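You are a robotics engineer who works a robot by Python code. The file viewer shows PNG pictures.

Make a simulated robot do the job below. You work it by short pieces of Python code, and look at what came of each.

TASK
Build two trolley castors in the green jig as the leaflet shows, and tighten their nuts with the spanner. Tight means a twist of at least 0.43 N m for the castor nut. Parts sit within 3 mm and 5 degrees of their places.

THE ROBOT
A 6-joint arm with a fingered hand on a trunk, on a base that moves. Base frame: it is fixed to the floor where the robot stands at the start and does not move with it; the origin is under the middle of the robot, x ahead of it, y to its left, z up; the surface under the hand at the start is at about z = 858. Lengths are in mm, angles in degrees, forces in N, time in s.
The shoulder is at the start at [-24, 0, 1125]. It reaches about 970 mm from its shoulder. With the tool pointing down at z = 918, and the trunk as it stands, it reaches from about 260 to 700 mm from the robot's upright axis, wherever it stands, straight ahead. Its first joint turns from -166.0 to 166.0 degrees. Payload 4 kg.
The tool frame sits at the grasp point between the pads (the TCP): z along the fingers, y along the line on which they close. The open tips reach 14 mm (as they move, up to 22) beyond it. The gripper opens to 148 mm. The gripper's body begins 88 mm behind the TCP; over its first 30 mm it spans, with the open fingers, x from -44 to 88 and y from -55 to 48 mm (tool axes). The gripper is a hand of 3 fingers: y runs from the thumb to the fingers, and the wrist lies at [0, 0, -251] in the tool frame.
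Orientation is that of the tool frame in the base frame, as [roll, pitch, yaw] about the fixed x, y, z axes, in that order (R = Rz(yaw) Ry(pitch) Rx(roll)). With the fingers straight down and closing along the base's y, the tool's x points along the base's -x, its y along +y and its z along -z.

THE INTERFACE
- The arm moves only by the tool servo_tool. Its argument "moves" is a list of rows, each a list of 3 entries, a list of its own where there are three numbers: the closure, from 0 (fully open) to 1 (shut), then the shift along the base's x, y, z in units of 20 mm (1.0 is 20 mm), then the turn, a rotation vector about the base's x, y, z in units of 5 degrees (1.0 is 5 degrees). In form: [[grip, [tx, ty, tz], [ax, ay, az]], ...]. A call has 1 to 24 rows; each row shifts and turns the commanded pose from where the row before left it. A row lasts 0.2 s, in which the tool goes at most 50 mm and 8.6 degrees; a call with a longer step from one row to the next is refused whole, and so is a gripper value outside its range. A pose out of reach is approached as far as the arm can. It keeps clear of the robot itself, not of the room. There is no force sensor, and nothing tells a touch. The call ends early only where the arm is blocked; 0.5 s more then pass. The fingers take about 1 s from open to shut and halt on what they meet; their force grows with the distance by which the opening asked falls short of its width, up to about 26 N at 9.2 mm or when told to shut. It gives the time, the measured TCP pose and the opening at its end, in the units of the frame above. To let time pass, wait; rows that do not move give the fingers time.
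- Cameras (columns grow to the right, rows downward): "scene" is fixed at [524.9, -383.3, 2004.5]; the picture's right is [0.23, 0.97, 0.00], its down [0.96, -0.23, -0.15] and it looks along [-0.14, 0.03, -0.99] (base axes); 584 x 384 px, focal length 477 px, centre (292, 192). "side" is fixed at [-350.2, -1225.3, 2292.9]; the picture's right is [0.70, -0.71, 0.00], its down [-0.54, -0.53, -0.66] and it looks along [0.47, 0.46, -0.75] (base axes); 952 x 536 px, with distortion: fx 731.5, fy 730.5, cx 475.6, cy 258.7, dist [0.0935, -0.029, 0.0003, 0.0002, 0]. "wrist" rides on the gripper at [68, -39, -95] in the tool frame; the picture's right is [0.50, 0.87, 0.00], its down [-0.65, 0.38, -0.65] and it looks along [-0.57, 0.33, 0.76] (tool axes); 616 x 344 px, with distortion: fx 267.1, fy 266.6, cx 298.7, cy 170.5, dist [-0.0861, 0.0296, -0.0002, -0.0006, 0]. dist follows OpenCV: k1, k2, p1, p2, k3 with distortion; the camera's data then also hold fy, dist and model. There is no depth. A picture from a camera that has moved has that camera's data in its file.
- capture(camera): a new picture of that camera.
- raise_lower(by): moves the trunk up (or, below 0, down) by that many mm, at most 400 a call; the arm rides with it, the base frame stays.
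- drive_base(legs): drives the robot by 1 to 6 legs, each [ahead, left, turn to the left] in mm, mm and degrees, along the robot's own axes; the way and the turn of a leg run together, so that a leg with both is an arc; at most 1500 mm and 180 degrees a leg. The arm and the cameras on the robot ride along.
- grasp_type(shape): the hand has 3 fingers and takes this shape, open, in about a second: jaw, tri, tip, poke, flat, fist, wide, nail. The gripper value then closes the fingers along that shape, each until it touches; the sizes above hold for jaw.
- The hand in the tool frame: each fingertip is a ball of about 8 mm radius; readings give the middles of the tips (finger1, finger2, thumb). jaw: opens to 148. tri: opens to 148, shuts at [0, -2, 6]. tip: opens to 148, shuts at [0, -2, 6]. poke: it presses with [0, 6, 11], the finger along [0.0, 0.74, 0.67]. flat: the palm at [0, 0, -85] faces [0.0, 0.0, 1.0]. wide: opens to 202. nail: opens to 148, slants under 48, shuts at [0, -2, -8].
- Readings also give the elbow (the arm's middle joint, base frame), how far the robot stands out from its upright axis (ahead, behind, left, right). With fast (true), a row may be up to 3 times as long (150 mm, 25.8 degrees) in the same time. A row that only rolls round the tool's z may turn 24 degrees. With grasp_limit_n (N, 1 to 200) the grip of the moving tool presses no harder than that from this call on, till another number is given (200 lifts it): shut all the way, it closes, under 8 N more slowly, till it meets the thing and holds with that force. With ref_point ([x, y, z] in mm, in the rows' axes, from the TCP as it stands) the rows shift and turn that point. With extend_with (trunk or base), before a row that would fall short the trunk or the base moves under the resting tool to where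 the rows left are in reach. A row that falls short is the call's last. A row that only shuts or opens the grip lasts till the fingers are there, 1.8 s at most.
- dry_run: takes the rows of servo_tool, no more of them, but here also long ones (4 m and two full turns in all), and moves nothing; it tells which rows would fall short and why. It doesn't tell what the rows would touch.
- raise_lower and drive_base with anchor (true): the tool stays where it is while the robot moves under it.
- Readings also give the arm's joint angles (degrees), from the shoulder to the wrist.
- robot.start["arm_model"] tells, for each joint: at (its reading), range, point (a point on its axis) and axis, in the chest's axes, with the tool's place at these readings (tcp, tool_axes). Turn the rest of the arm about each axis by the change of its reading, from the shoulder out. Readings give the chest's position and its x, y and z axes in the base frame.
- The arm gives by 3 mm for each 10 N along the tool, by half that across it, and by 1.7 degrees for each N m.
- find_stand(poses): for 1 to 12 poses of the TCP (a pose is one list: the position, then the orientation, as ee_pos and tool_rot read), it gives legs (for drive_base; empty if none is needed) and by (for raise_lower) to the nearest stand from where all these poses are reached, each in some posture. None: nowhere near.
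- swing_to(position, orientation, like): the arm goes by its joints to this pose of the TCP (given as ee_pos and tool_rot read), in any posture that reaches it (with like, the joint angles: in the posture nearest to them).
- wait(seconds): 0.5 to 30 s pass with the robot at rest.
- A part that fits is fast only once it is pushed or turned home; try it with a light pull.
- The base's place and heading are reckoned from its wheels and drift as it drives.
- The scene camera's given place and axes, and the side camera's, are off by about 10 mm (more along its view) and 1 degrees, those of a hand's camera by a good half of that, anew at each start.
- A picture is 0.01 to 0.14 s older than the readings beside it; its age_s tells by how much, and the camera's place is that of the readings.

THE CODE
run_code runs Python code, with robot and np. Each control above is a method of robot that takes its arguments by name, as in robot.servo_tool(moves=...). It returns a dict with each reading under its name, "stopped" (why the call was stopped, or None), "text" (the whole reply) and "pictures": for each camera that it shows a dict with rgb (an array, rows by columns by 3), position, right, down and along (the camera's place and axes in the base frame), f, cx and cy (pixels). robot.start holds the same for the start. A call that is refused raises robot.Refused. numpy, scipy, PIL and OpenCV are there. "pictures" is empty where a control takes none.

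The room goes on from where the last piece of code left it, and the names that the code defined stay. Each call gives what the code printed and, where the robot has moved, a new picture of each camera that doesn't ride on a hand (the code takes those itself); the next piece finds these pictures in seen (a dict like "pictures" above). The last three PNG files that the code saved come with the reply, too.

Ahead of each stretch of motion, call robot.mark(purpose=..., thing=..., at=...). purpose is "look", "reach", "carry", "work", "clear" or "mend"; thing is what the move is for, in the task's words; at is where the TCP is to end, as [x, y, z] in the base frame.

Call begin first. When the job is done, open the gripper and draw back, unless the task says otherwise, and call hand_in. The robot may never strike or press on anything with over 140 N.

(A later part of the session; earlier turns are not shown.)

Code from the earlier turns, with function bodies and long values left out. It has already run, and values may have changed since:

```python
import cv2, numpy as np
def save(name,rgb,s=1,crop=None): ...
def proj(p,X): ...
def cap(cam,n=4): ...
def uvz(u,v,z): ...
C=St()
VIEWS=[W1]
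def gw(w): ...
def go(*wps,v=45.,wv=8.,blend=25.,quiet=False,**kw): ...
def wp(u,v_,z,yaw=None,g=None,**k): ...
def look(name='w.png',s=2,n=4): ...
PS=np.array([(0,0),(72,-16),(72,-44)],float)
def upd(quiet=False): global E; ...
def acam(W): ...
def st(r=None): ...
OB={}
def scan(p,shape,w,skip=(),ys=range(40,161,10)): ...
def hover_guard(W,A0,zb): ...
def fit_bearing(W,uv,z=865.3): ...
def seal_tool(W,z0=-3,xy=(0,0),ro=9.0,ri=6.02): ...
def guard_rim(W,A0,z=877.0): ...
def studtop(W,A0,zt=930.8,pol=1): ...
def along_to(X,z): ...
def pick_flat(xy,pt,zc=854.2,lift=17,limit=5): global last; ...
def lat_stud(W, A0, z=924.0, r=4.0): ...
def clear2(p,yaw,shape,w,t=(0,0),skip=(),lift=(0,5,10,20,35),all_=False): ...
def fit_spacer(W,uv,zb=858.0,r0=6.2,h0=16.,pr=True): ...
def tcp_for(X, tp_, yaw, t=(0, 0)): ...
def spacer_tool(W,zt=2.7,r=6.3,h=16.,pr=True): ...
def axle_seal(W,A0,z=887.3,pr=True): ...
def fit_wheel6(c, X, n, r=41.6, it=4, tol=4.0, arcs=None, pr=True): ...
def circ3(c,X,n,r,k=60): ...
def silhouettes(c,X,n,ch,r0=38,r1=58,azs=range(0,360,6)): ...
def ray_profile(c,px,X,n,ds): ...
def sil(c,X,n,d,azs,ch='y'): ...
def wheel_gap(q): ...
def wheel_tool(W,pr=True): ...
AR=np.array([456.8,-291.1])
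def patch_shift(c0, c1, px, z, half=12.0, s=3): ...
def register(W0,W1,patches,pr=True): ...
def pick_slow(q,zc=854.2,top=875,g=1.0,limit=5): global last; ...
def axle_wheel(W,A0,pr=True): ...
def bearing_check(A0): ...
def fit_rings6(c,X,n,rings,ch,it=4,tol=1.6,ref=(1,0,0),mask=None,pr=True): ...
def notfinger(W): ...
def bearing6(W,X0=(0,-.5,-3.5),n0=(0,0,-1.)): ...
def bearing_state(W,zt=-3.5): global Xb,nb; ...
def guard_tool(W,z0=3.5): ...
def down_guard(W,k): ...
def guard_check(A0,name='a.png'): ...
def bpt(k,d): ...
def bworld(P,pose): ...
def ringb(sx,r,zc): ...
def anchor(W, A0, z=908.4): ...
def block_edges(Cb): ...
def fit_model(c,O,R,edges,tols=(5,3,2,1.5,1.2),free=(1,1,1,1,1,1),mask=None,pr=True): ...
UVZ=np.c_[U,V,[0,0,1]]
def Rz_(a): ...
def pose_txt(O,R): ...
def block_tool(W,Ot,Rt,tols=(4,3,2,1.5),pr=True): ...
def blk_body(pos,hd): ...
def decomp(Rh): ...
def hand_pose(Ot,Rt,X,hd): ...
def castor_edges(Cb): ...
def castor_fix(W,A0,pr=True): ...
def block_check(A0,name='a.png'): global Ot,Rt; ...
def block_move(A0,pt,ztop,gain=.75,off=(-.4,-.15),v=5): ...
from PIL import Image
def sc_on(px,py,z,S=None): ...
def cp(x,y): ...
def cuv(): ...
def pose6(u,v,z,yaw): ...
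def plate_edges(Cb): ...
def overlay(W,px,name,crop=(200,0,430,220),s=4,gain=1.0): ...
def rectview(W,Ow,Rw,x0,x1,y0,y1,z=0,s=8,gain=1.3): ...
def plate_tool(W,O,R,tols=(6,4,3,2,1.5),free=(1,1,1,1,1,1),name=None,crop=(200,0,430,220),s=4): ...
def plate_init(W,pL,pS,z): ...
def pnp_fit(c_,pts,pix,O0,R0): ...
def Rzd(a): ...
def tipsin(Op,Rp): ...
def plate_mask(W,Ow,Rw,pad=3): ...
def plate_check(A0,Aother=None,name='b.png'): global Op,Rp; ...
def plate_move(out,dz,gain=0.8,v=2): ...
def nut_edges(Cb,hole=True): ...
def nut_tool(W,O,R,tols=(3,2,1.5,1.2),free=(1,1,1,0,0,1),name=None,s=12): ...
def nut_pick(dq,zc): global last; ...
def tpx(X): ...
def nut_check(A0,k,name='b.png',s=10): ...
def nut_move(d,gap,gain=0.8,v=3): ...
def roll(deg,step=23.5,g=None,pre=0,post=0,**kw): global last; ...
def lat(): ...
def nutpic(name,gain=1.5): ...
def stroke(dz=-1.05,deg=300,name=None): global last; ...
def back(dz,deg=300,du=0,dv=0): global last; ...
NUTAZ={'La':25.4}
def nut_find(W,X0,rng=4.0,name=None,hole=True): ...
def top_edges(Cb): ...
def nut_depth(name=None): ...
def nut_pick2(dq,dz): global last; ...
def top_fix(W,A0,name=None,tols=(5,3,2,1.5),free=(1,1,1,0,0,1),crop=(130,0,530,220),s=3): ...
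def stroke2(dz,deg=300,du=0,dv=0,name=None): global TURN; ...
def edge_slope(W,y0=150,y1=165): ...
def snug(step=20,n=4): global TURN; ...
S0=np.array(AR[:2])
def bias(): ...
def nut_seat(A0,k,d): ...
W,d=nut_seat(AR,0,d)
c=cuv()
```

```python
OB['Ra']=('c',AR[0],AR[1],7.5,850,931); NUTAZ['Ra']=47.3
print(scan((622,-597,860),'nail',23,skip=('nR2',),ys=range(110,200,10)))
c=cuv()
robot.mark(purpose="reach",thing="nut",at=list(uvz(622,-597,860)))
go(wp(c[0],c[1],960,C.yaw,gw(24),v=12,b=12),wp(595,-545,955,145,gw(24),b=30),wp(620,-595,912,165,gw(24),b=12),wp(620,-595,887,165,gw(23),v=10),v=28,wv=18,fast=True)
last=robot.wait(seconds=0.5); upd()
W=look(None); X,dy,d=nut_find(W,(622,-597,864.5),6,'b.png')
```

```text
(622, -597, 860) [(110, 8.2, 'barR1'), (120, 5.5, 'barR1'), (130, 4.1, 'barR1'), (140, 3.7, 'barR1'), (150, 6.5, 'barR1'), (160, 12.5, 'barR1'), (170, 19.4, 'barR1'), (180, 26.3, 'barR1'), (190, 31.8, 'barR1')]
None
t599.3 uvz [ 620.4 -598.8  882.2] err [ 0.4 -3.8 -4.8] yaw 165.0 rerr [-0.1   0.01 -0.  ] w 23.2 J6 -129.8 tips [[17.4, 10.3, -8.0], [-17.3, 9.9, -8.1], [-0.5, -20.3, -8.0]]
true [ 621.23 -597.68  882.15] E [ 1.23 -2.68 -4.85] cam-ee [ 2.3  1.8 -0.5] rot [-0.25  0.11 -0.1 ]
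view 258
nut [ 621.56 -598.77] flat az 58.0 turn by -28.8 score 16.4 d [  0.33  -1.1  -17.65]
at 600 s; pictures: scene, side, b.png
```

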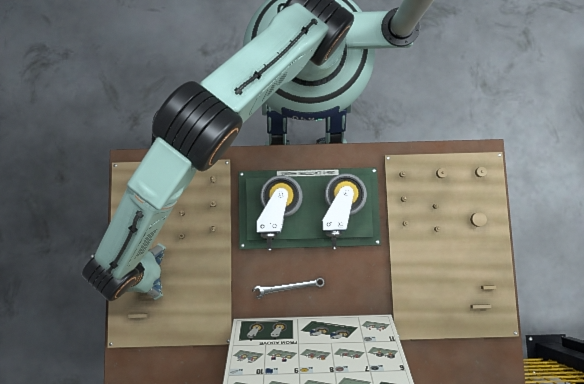

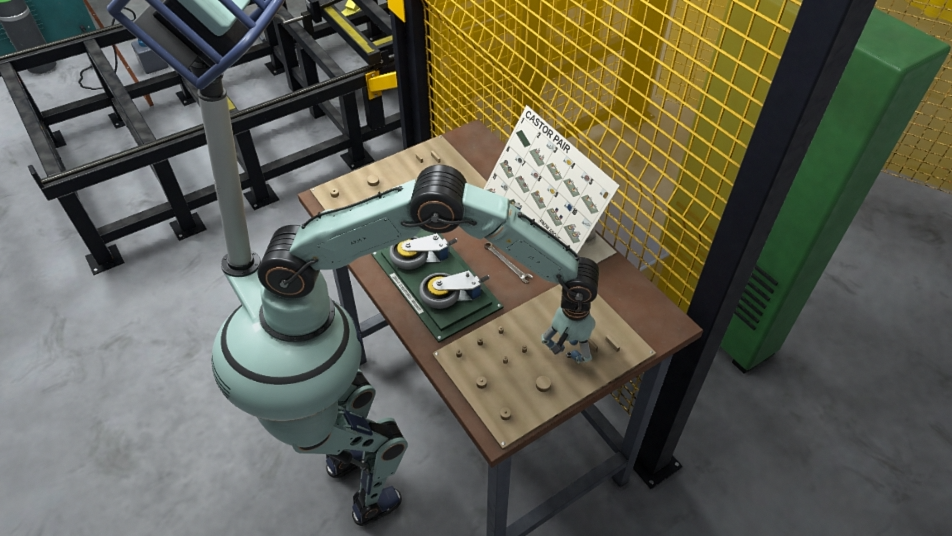

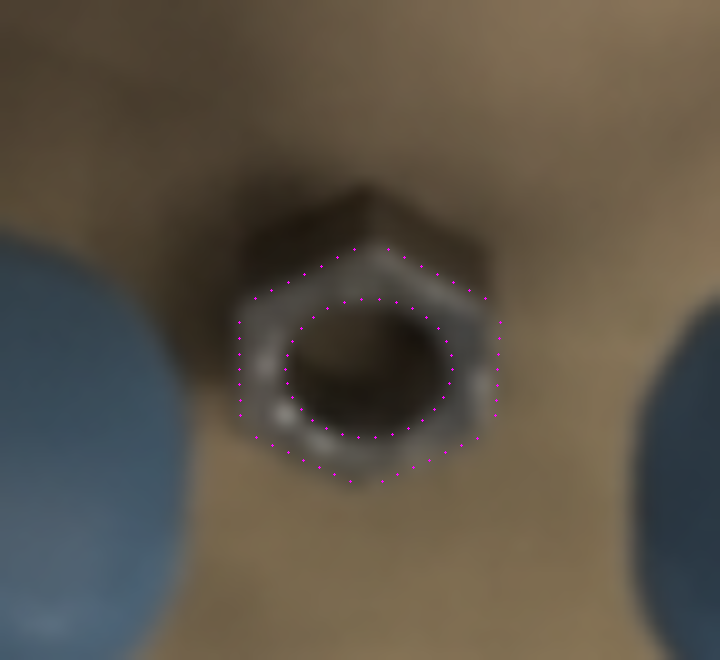

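```python
c=cuv()
go(wp(c[0]+d[0],c[1]+d[1],c[2]-9,195.5,gw(23),b=3),wp(c[0]+d[0],c[1]+d[1],c[2]+d[2]-4.0,195.5,gw(22),v=4),v=6)
last=robot.wait(seconds=0.5); upd()
W=look(None); X,dy,d=nut_find(W,X,2.4,'b.png')
c_,p_,R_=acam(W)
r=nut_tool(W,R_.T@(uvz(*X)-p_),R_.T@UVZ@Rzd(C.yaw-18.25+dy),tols=(2,1.5,1.2))
```

```text
t601.4 uvz [ 621.4 -599.3  860.7] err [ 1.  -3.2 -4.6] yaw 195.5 rerr [-0.05  0.09 -0.1 ] w 22.5 J6 -160.3 tips [[17.4, 10.3, -8.0], [-17.3, 9.9, -8.1], [0.3, -19.4, -7.8]]
true [ 622.08 -598.87  860.73] E [ 1.75 -2.77 -4.62] cam-ee [ 1.6  1.1 -0.5] rot [-0.2   0.04 -0.14]
view 259
nut [ 621.86 -598.09] flat az 55.0 turn by -2.2 score 50.1 d [-0.22  0.78  3.77]
res 0.16 64 / 72
nut in tool [-0.39  0.83 -3.5 ] | at [ 622.05 -597.95  864.22] flat az 55.6 finger-flat 1.6 tilt [-0.  0.]
at 602 s; pictures: scene, side, b.png
```

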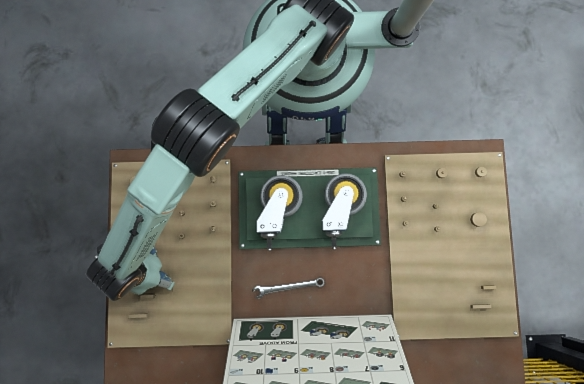

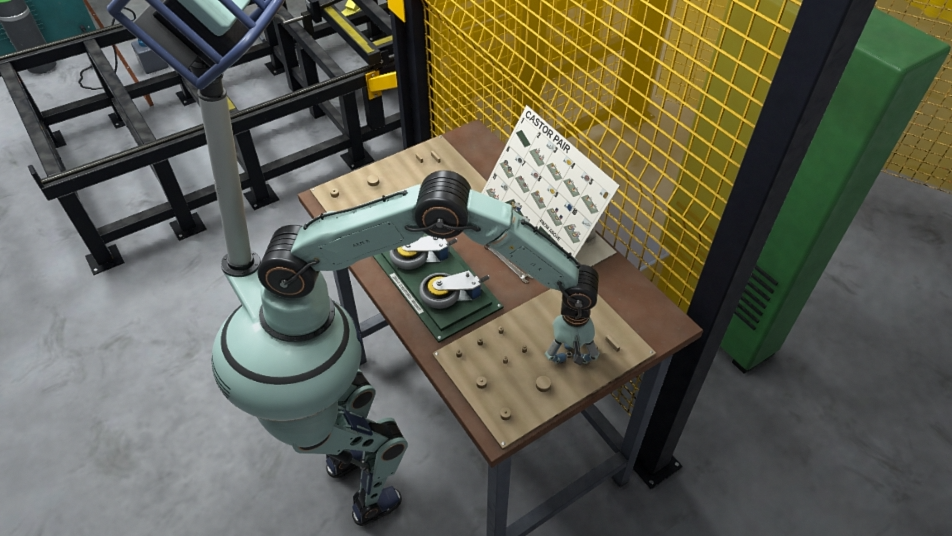

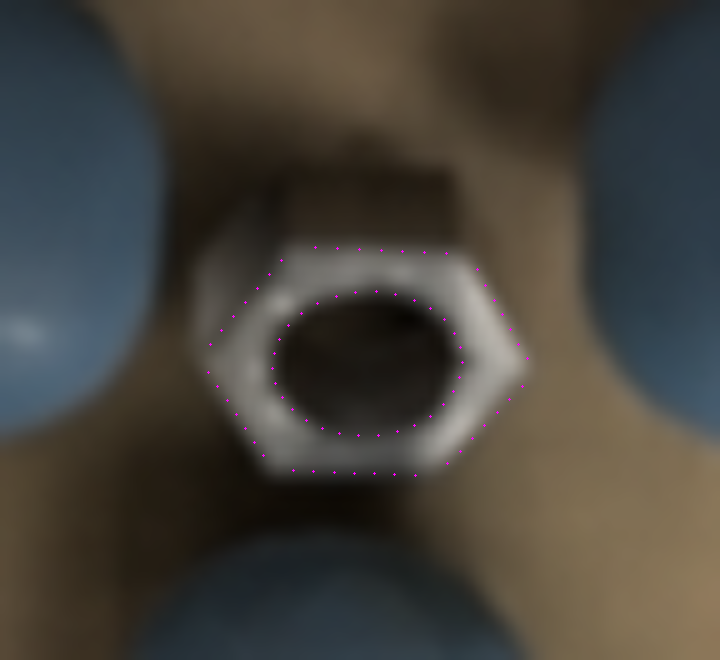

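```python
nut_pick2((-0.1,0.7),-1.1)
```

```text
t602.4 uvz [ 621.3 -599.1  860.1] err [ 1.1 -3.7 -4.1] yaw 195.5 rerr [-0.05  0.09 -0.2 ] w 22.5 J6 -160.3 tips [[17.4, 10.3, -8.0], [-17.3, 9.9, -8.1], [0.3, -19.4, -7.8]]
t603.6 uvz [ 622.4 -598.8  860.3] err [ 2.2 -3.4 -3.9] yaw 195.5 rerr [-0.05  0.09 -0.2 ] w 8.6 J6 -160.2 tips [[11.5, 6.1, -9.1], [-10.2, 6.2, -8.6], [0.1, -12.2, -8.9]]
t604.1 uvz [ 622.4 -598.8  860.3] err [ 2.2 -3.4 -3.9] yaw 195.5 rerr [-0.05  0.09 -0.2 ] w 8.6 J6 -160.2 tips [[11.5, 6.1, -9.1], [-10.2, 6.2, -8.6], [0.1, -12.2, -8.9]]
view 260
profile [15, 14, 14, 13, 13, 13, 13, 14, 13, 11, 9, 9, 11, 13, 14, 16, 23, 36, 45, 45, 38, 27, 18, 16, 16, 15, 17, 18, 18, 18, 20, 22, 24, 27, 28, 26, 21, 19, 22, 24, 20, 20, 25, 31] w 8.6
t605.8 uvz [ 621.1 -596.7  872.6] err [ 0.9 -1.3 -5.6] yaw 195.5 rerr [-0.05  0.09 -0.2 ] w 8.1 J6 -160.1 tips [[11.0, 5.9, -7.9], [-10.2, 6.2, -8.6], [0.1, -12.2, -8.9]]
view 261
profile [74, 77, 79, 80, 80, 80, 79, 67, 48, 38, 38, 38, 37, 37, 36, 35, 36, 40, 41, 44, 59, 72, 74, 74, 72, 63, 44, 29, 27, 28, 28, 28, 29, 29, 27, 22, 17, 19, 23, 20, 17, 20, 24, 31] w 8.1
at 606 s; pictures: scene, side, a.png, b.png
```

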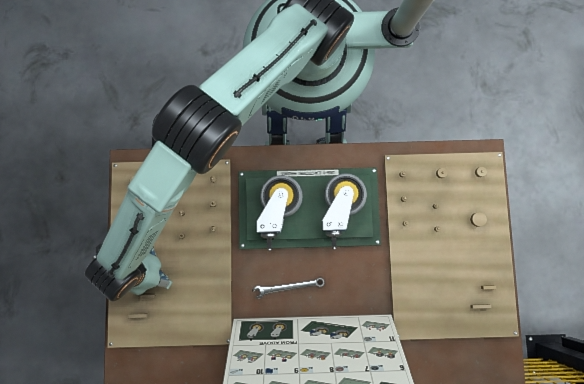

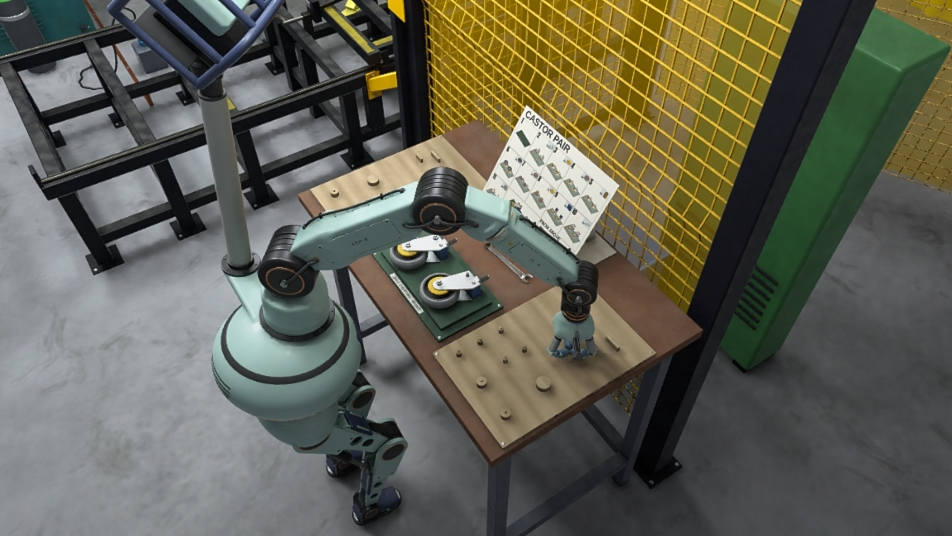

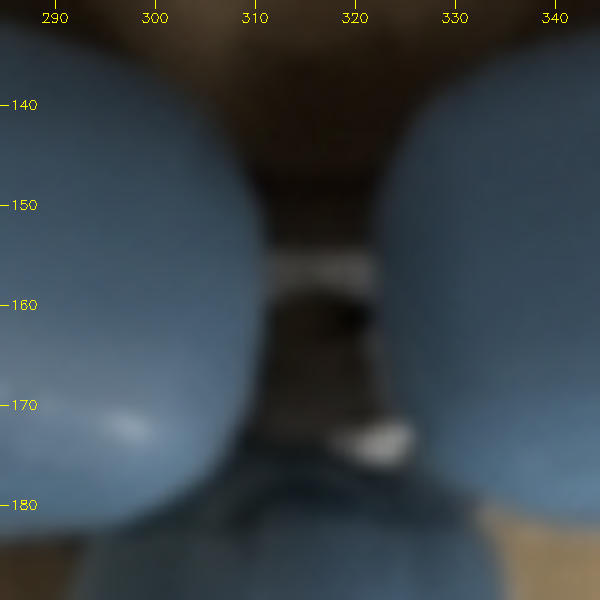

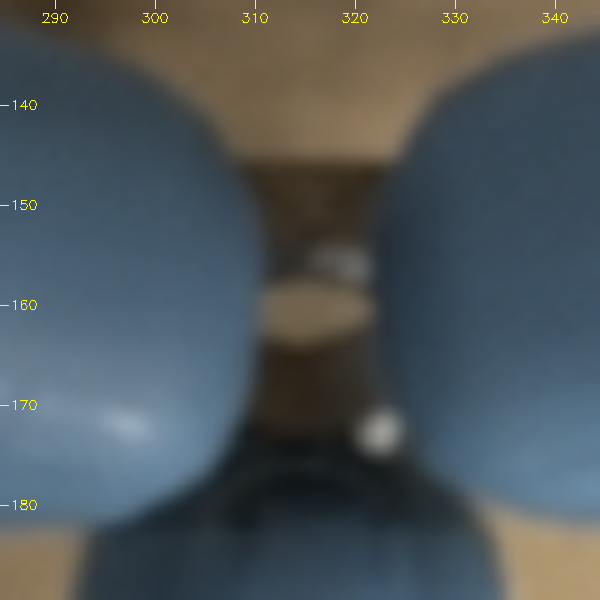

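```python
OB.pop('nR2',None)
On=np.array([0.0,0.0,-3.3]); c=cuv(); S0=np.array(AR[:2])+PS[1]
robot.mark(purpose="carry",thing="nut",at=list(uvz(S0[0],S0[1],928)))
go(wp(c[0]-2,c[1]+3,905,C.yaw,1.0,v=10,b=12),wp(572,-450,958,208,1.0,v=26,b=30),wp(S0[0]+3,S0[1]-10,957,221,1.0,v=24,b=8),wp(S0[0]-2.0,S0[1]+2.6,945,221,1.0,v=5),v=25,wv=8)
last=robot.wait(seconds=0.5); st()
W,d=nut_check(AR,1); Ow,Rw=top_fix(W,AR,'a.png')
```

```text
t609.7 uvz [ 529.4 -306.2  939.9] err [ 2.6 -1.7 -5.1] yaw 221.0 rerr [ 0.12 -0.34 -0.3 ] w 8.0 J6 -159.6 tips [[11.0, 5.9, -7.9], [-10.2, 6.2, -8.6], [0.1, -12.2, -8.9]]
t610.2 uvz [ 527.9 -307.3  939.6] err [ 1.1 -2.8 -5.4] yaw 221.0 rerr [ 0.12 -0.34 -0.3 ] w 8.0 J6 -159.7 tips [[11.0, 5.9, -7.9], [-10.2, 6.2, -8.6], [0.1, -12.2, -8.9]]
view 262
res 0.25 82 / 213
plate off [-0.62  0.19 -1.24] hd 0.07
nut-stud [ 0.28 -0.07  6.72] E [ 1.7 -2.4 -5.6]
res 0.25 82 / 213
plate off [-0.62  0.19 -1.24] hd 0.07
at 610 s; pictures: scene, side, b.png, a.png
```

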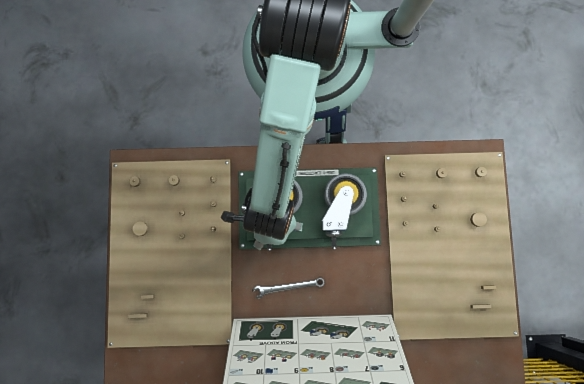

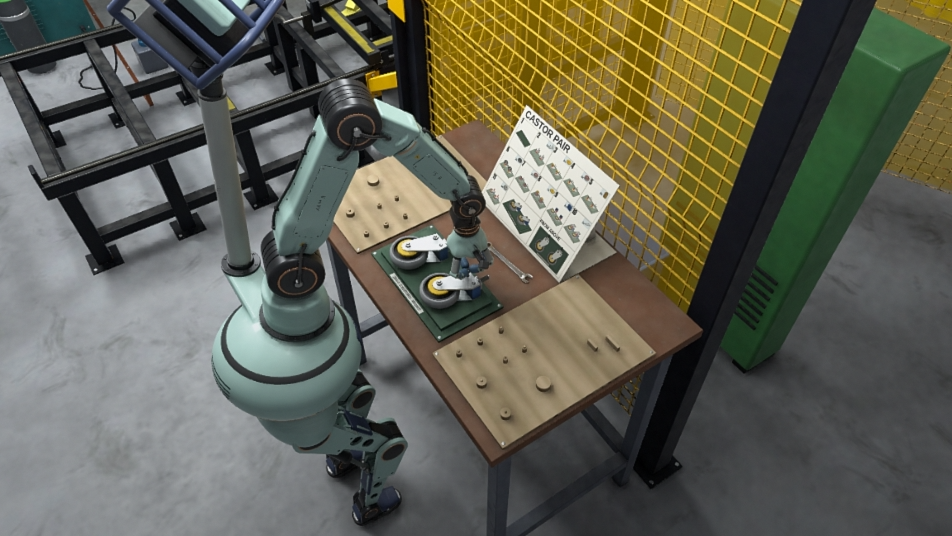

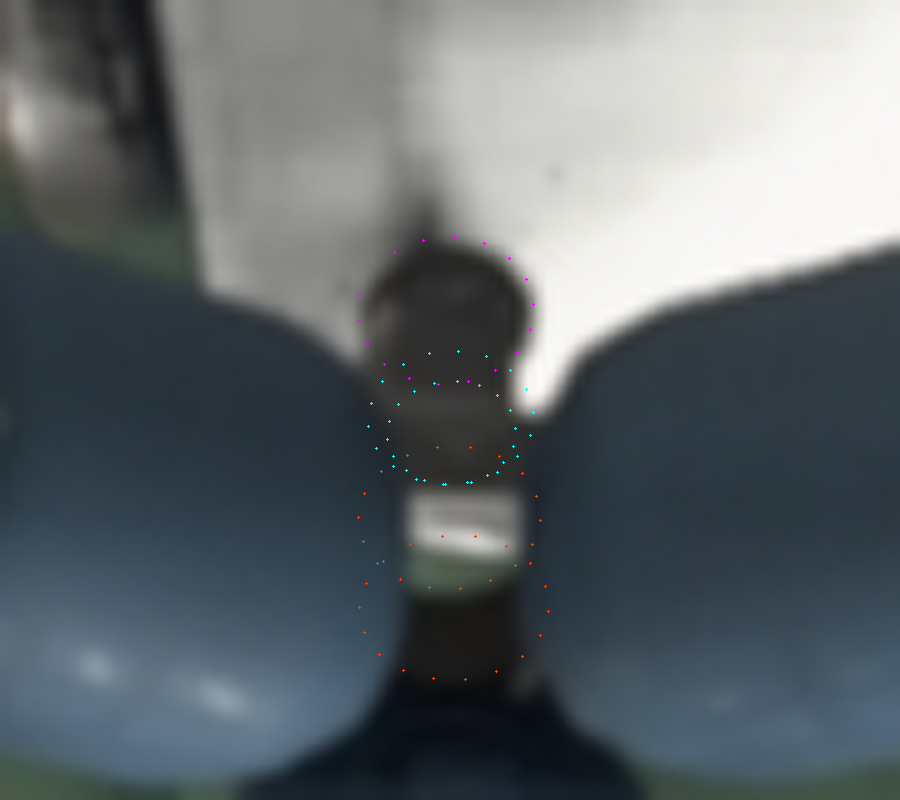

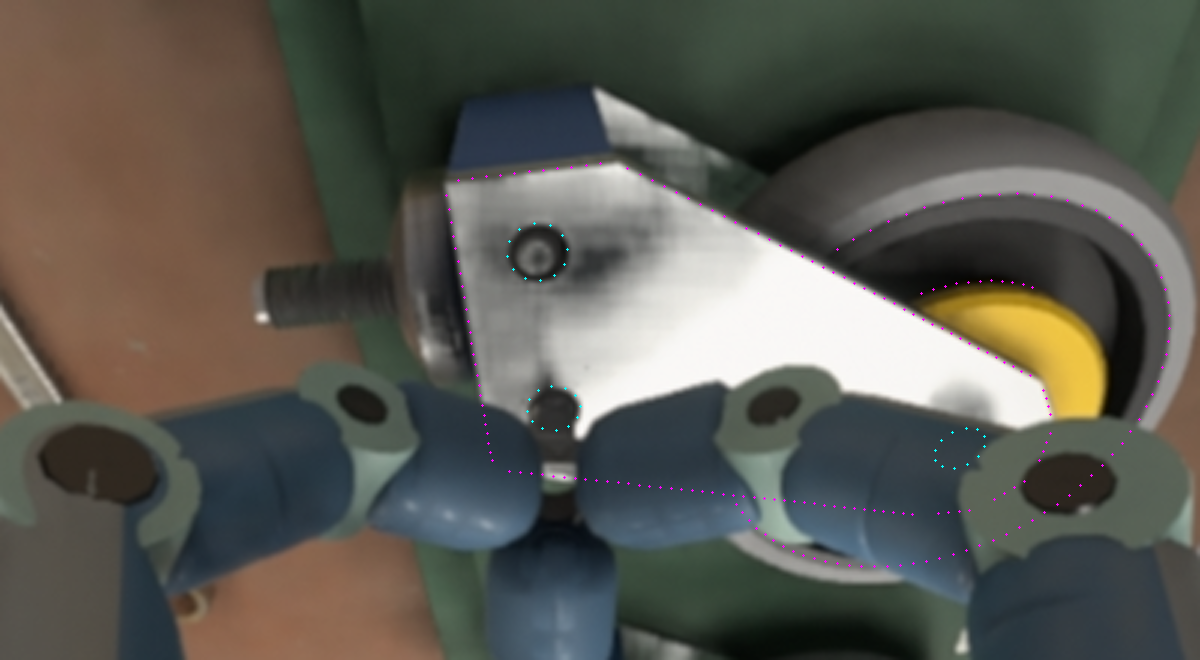

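```python
On=np.array([0.2,0.35,-3.3])
W,d=nut_seat(AR,1,np.array([-0.1,0.0,6.3]))
```

```text
t611.1 uvz [ 529.1 -308.4  934.3] err [ 2.3 -3.4 -7.2] yaw 221.0 rerr [ 0.12 -0.34 -0.3 ] w 8.1 J6 -160.0 tips [[11.0, 5.9, -7.9], [-10.2, 6.2, -8.6], [0.1, -12.2, -8.9]]
view 263
res 0.3 71 / 212
plate off [-0.14  0.83 -1.69] hd 0.09
nut-stud [-0.2  -1.19  1.86] E [ 2.1 -2.4 -7.4]
t611.6 uvz [ 527.8 -307.9  933.9] err [ 0.9 -3.3 -6.6] yaw 221.0 rerr [ 0.12 -0.34 -0.3 ] w 8.4 J6 -159.8 tips [[11.1, 4.9, -9.5], [-9.9, 4.8, -9.0], [0.0, -11.5, -7.2]]
t612.7 uvz [ 527.1 -307.7  928. ] err [ 0.2 -3.1 -6.1] yaw 221.0 rerr [ 0.12 -0.34 -0.3 ] w 8.5 J6 -160.0 tips [[9.9, 4.9, -9.5], [-9.9, 4.8, -9.0], [0.0, -11.5, -7.2]]
view 264
res 0.36 67 / 212
plate off [-1.01  0.27 -1.41] hd 0.16
nut-stud [-0.52 -0.38 -4.28] E [ 0.8 -2.5 -5.9]
at 613 s; pictures: scene, side, a.png, b.png
```

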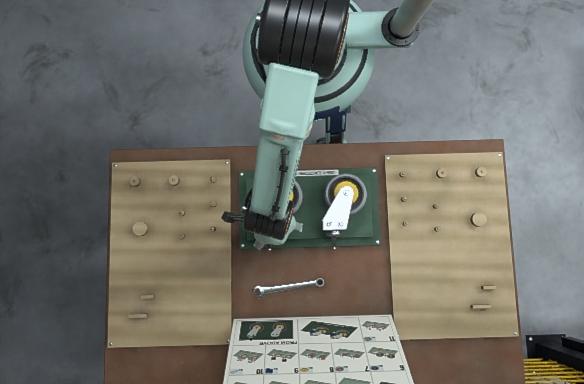

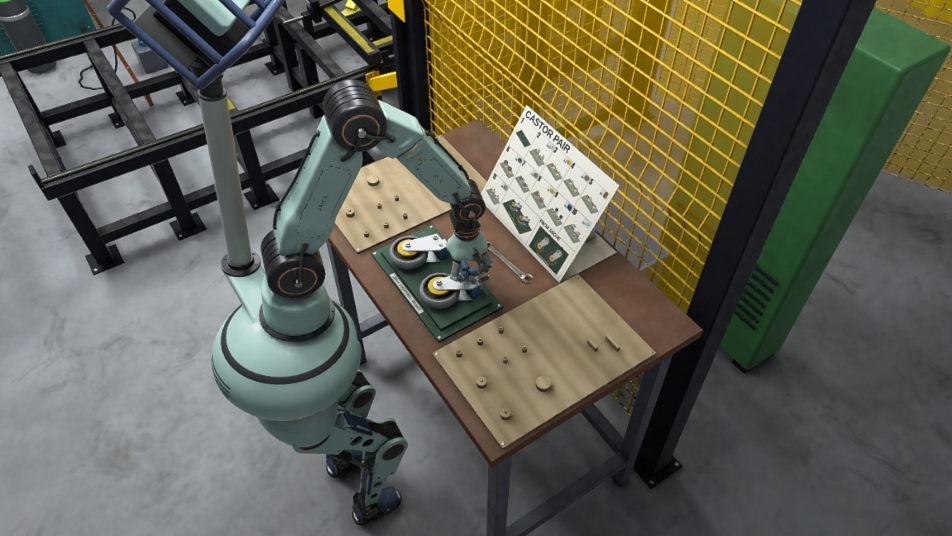

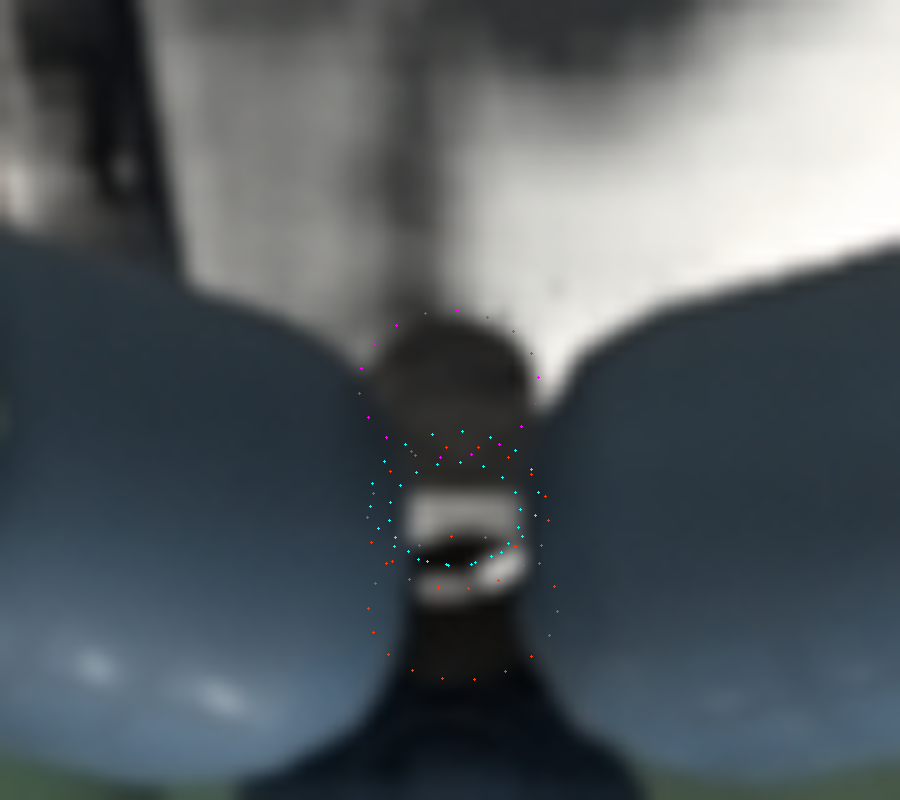

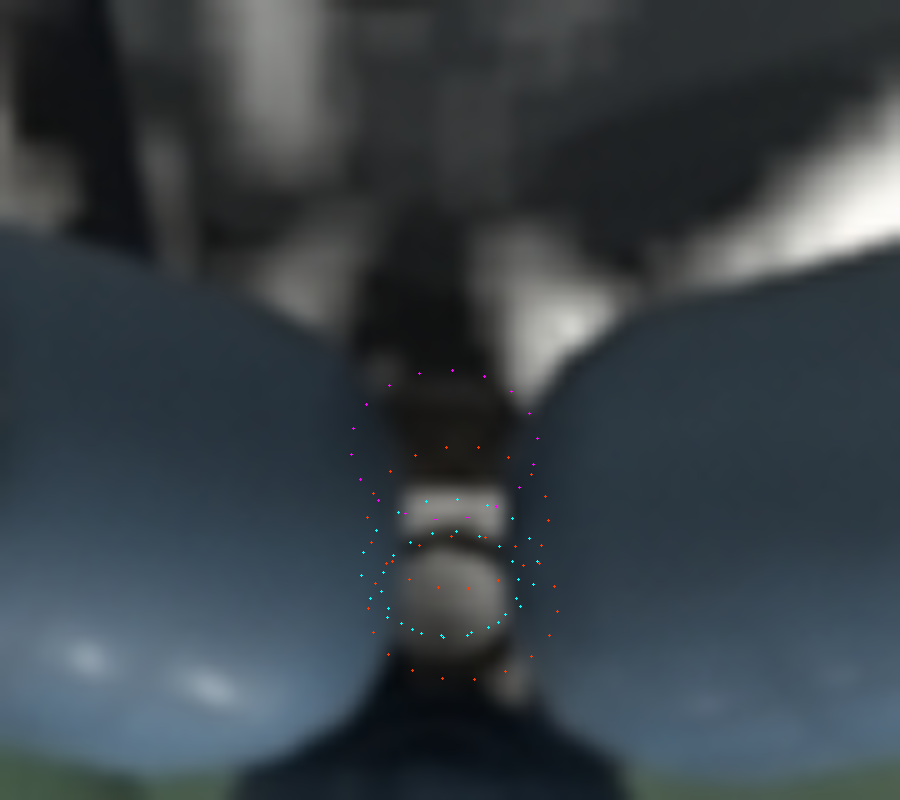

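```python
c=cuv()
robot.mark(purpose="work",thing="nut",at=list(uvz(S0[0],S0[1],922)))
go(wp(c[0]+0.4,c[1],c[2]-2.0,C.yaw,C.g),v=1.5)
roll(-322,step=20); TURN=322
go(dict(g=gw(22)))
W=nutpic('a.png')
```

```text
t613.6 uvz [ 527.2 -307.7  927.7] err [-0.1 -3.1 -4.4] yaw 221.0 rerr [ 0.06 -0.42 -0.3 ] w 8.4 J6 -160.0 tips [[9.9, 4.9, -9.5], [-9.9, 4.8, -9.0], [0.0, -11.5, -7.2]]
t617.5 uvz [ 529.1 -306.8  927.2] err [ 1.8 -2.2 -4.9] yaw -101.0 rerr [ 0.1 -0.2 -0.1] w 8.4 J6 161.9 tips [[11.1, 5.1, -9.2], [-10.3, 6.0, -8.7], [0.0, -11.5, -7.2]]
t618.4 uvz [ 528.  -307.3  926.4] err [ 0.8 -2.7 -5.7] yaw -101.0 rerr [ 0.1 -0.3 -0.1] w 21.3 J6 161.8 tips [[16.2, 9.2, -9.3], [-16.1, 8.7, -8.8], [0.3, -19.4, -8.5]]
view 265
at 618 s; pictures: scene, side, a.png
```

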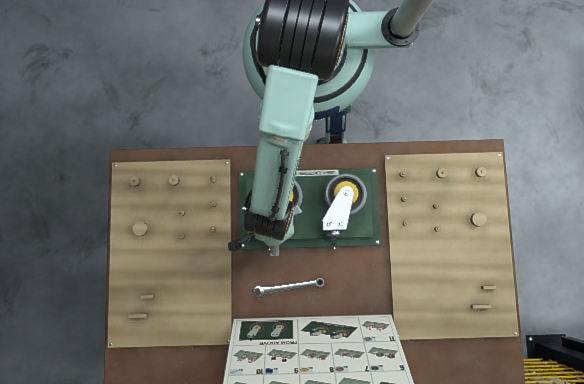

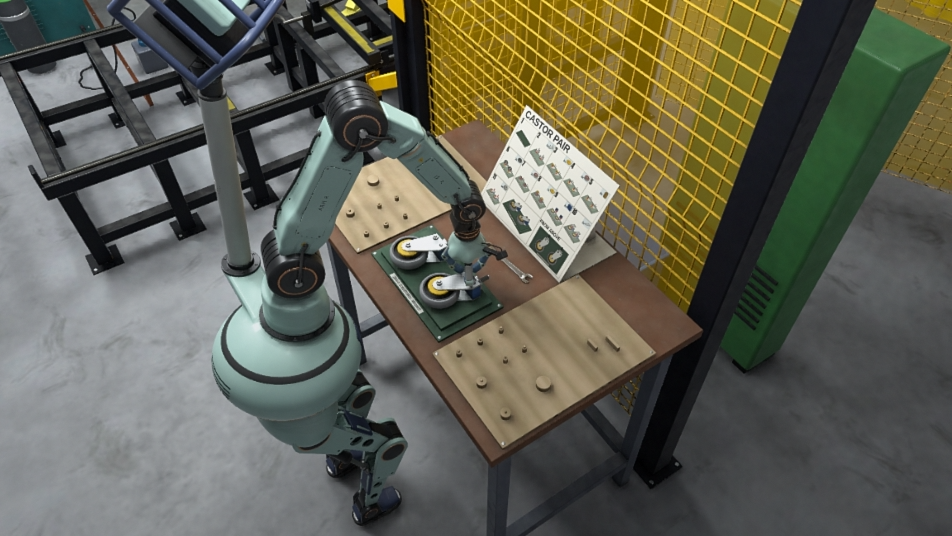

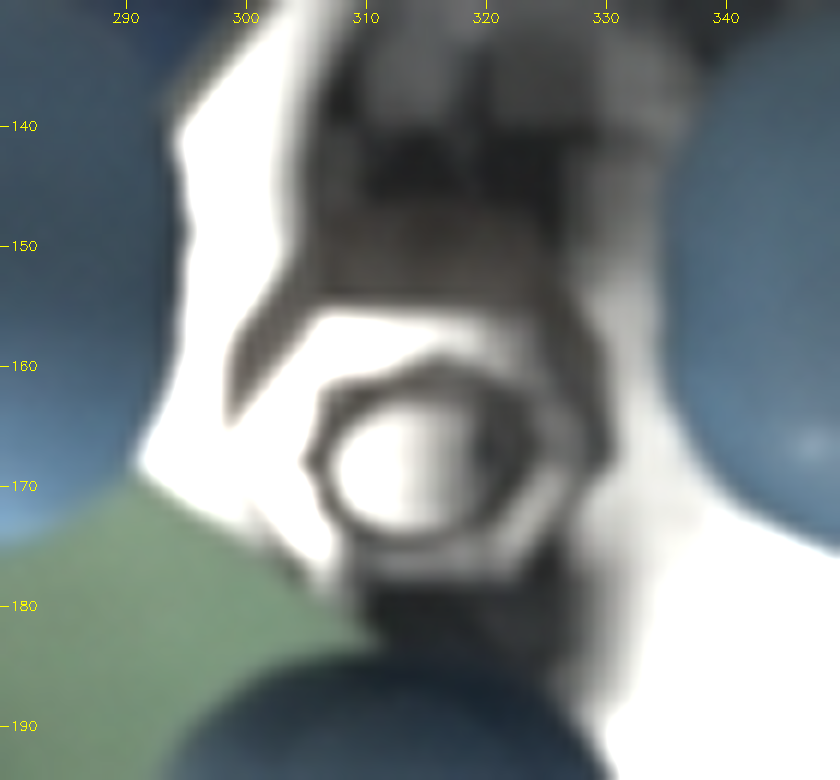

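```python
stroke2(-1.0); stroke2(-1.1); stroke2(-1.1,name='a.png'); W=stroke2(-0.8,deg=275,name='b.png')
```

```text
t625.8 uvz [ 528.5 -307.   925.7] err [ 1.2 -2.4 -5.4] yaw -101.0 rerr [-0.1 -0.2 -0.4] w 9.5 J6 162.3 tips [[10.1, 6.4, -9.6], [-10.9, 5.5, -9.5], [-0.3, -12.1, -8.5]]
closed [12.9 11.5 11.8] end (array([ 0.5,  0.7, -0.3]), array([12. , 12.2, 12.1])) 622
t634.3 uvz [ 527.6 -307.7  923.1] err [ 0.3 -3.1 -6.9] yaw -101.0 rerr [ 0.4 -0.2 -0.3] w 8.1 J6 161.3 tips [[9.9, 6.9, -8.8], [-9.5, 5.6, -9.1], [-0.2, -12.0, -7.8]]
closed [12.3 12.5 12.2] end (array([ 1. , -0.1, -0.2]), array([12.1, 11. , 12. ])) 922
t642.8 uvz [ 529.1 -306.6  921.2] err [ 1.8 -2.  -7.7] yaw -101.0 rerr [ 0.3 -0.2 -0.2] w 10.1 J6 161.3 tips [[10.7, 6.1, -9.4], [-10.6, 5.2, -8.8], [0.1, -11.9, -8.6]]
closed [12.7 12.4 12.8] end (array([-0.1,  0.8,  0.1]), array([12.3, 11.8, 11.9])) 1222
view 266
t651.4 uvz [ 527.8 -307.3  921.8] err [ 0.5 -2.6 -6.3] yaw -76.0 rerr [ 0.09  0.27 -0.4 ] w 8.7 J6 137.3 tips [[10.9, 5.8, -7.7], [-9.5, 7.5, -7.7], [0.2, -11.6, -9.2]]
closed [12.3 11.5 13.3] end (array([-0.4, -1.8,  0.2]), array([12.3, 12.1, 11.6])) 1497
view 267
at 652 s; pictures: scene, side, a.png, b.png
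```

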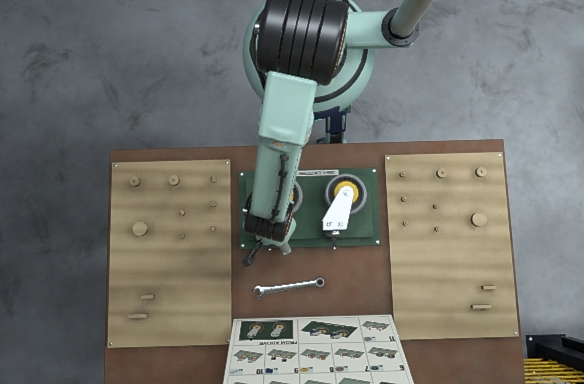

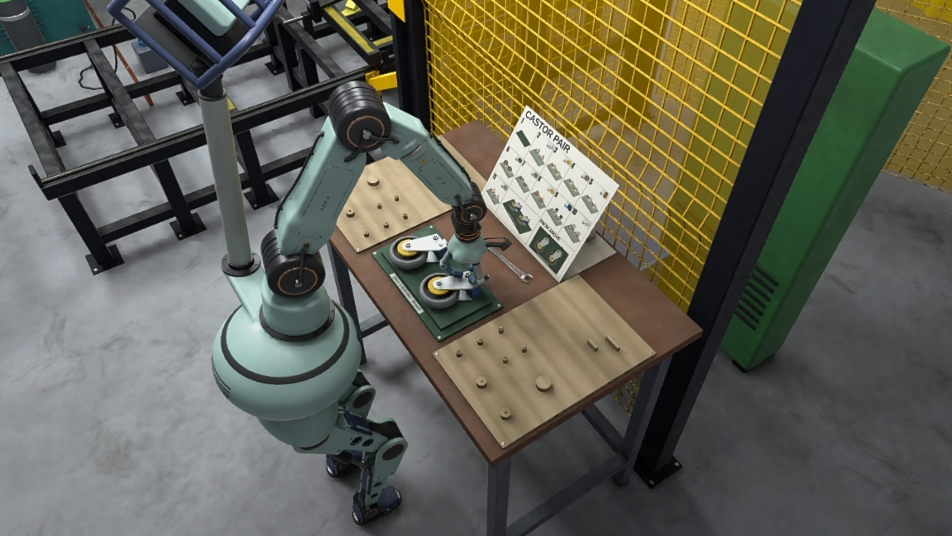

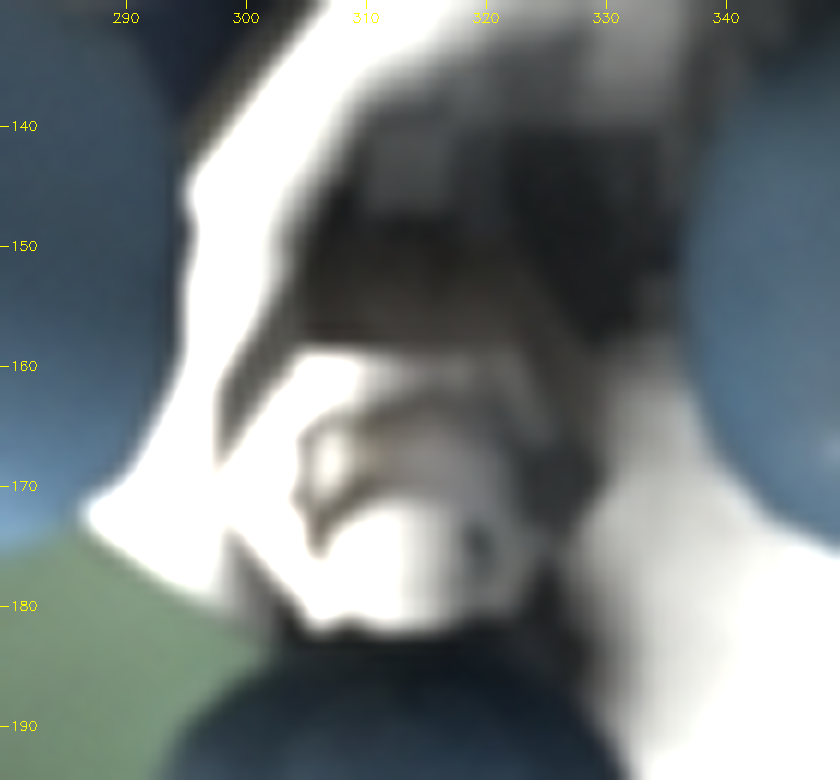

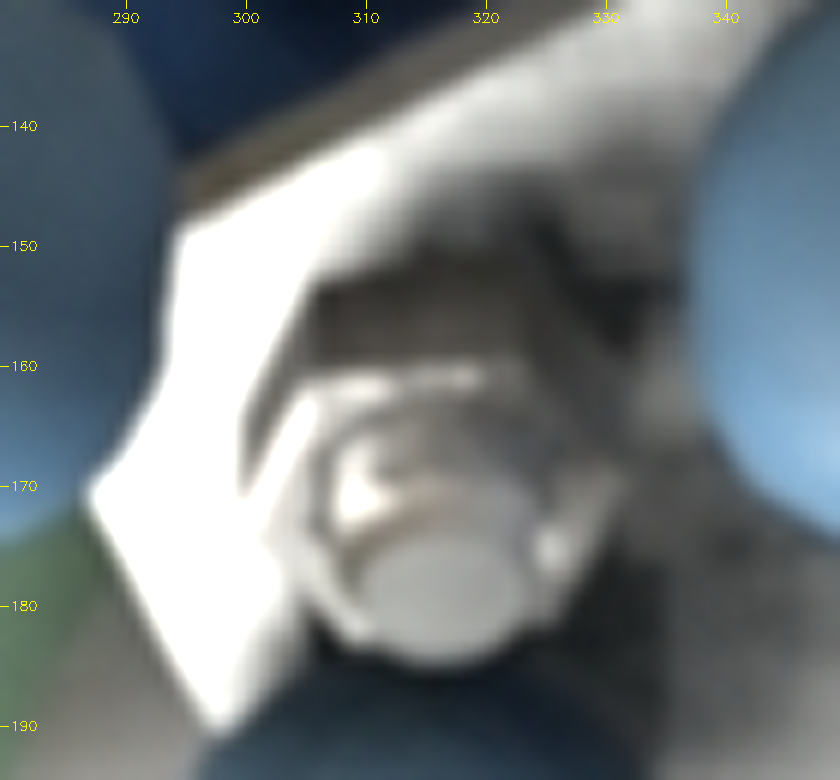

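```python
OB['Rl']=('c',S0[0],S0[1],7.5,850,931); NUTAZ['Rl']=33.8
def rank(X,lo=0,hi=None,n=8):
    best=[]
    for i,Wv in list(enumerate(VIEWS))[lo:hi]:
        try:
            cc,_,_=acam(Wv); q=proj(cc,X); d=X-np.array(cc['position'])
            if d@np.array(cc['along'])>0 and 30<q[0]<590 and 15<q[1]<320: best.append((round(np.linalg.norm(d)),i,q.round().tolist()))
        except Exception as e: pass
    return sorted(best)[:n]
print(rank(uvz(490,-160,868),0,30)); print(rank(uvz(668,-280,856),60,None,14))
ims=[rectview(VIEWS[i],uvz(0,0,858),UVZ,625,715,-385,-180,s=5,gain=1.2)[0] for i in (172,174,156)]
Image.fromarray(np.hstack(ims)).save('a.png')
Image.fromarray(np.vstack([np.hstack([VIEWS[i]['rgb'] for i in r_]) for r_ in ((0,1),(2,3),(4,5))])).save('b.png')
```

```text
[(140, 29, [275.0, 70.0]), (158, 28, [281.0, 64.0]), (473, 0, [434.0, 48.0])]
[(205, 266, [73.0, 15.0]), (237, 171, [475.0, 172.0]), (238, 172, [476.0, 169.0]), (239, 174, [428.0, 116.0]), (243, 264, [138.0, 144.0]), (247, 263, [143.0, 140.0]), (250, 262, [145.0, 136.0]), (251, 170, [465.0, 155.0]), (263, 173, [450.0, 139.0]), (263, 242, [588.0, 110.0]), (264, 169, [454.0, 144.0]), (272, 167, [446.0, 138.0]), (272, 168, [446.0, 138.0]), (280, 196, [391.0, 211.0])]
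at 652 s; pictures: a.png, b.png
```

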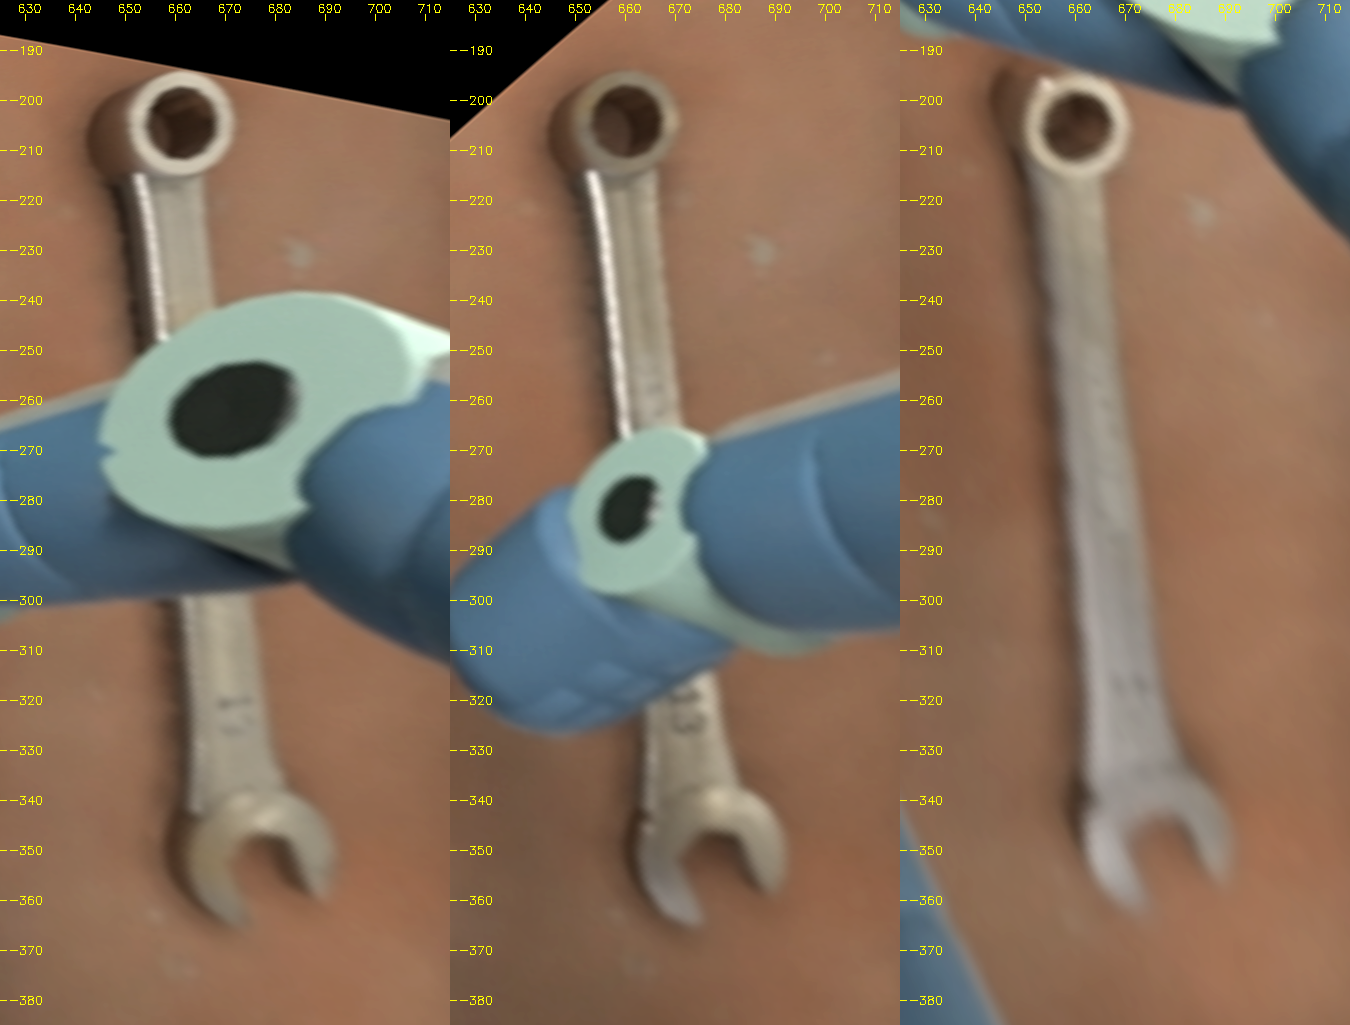

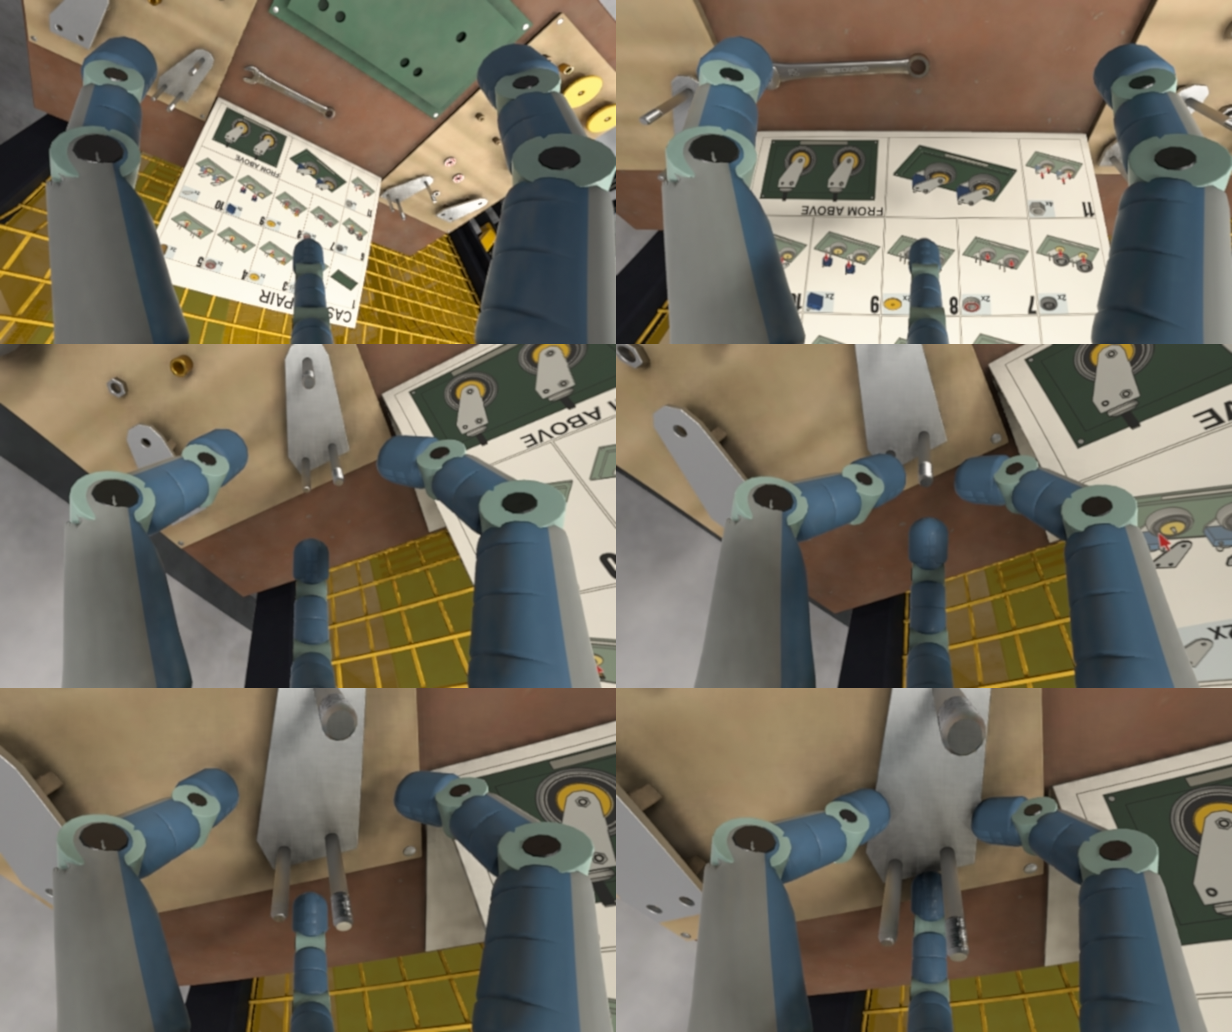

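```python
import inspect
print(cuv()); st()
```

```text
[ 527.29133102 -304.6197242   928.14051207]
t652.3 uvz [ 528.7 -306.5  921. ] err [ 1.4 -1.8 -7.1] yaw -76.0 rerr [ 0.23  0.22 -0.3 ] w 22.1 J6 137.1 tips [[16.9, 9.0, -7.8], [-15.7, 10.5, -8.4], [0.1, -18.2, -8.7]]
at 652 s; pictures: none, as the robot has not moved
```

```python
S=cap('scene',2); save('s.png',S['rgb'],2)
D=cap('side',2); save('d.png',D['rgb'][100:450,250:800],2)
print(rank(uvz(666,-279,858)))
print(robot.start.keys())
```

```text
[(203, 266, [74.0, 20.0]), (208, 265, [82.0, 19.0]), (234, 171, [476.0, 171.0]), (235, 172, [477.0, 168.0]), (236, 174, [429.0, 115.0]), (241, 264, [140.0, 147.0]), (245, 263, [145.0, 143.0]), (246, 24, [401.0, 256.0])]
dict_keys(['stopped', 'text', 'time', 'ee_pos', 'tool_rot', 'width', 'shape', 'fingertips', 'joint angles', 'elbow', 'trunk travel left (down, up)', 'robot x, y, heading', 'stands out', 'chest position', 'chest axes', 'pictures', 'arm_model'])
at 652 s; pictures: s.png, d.png
```

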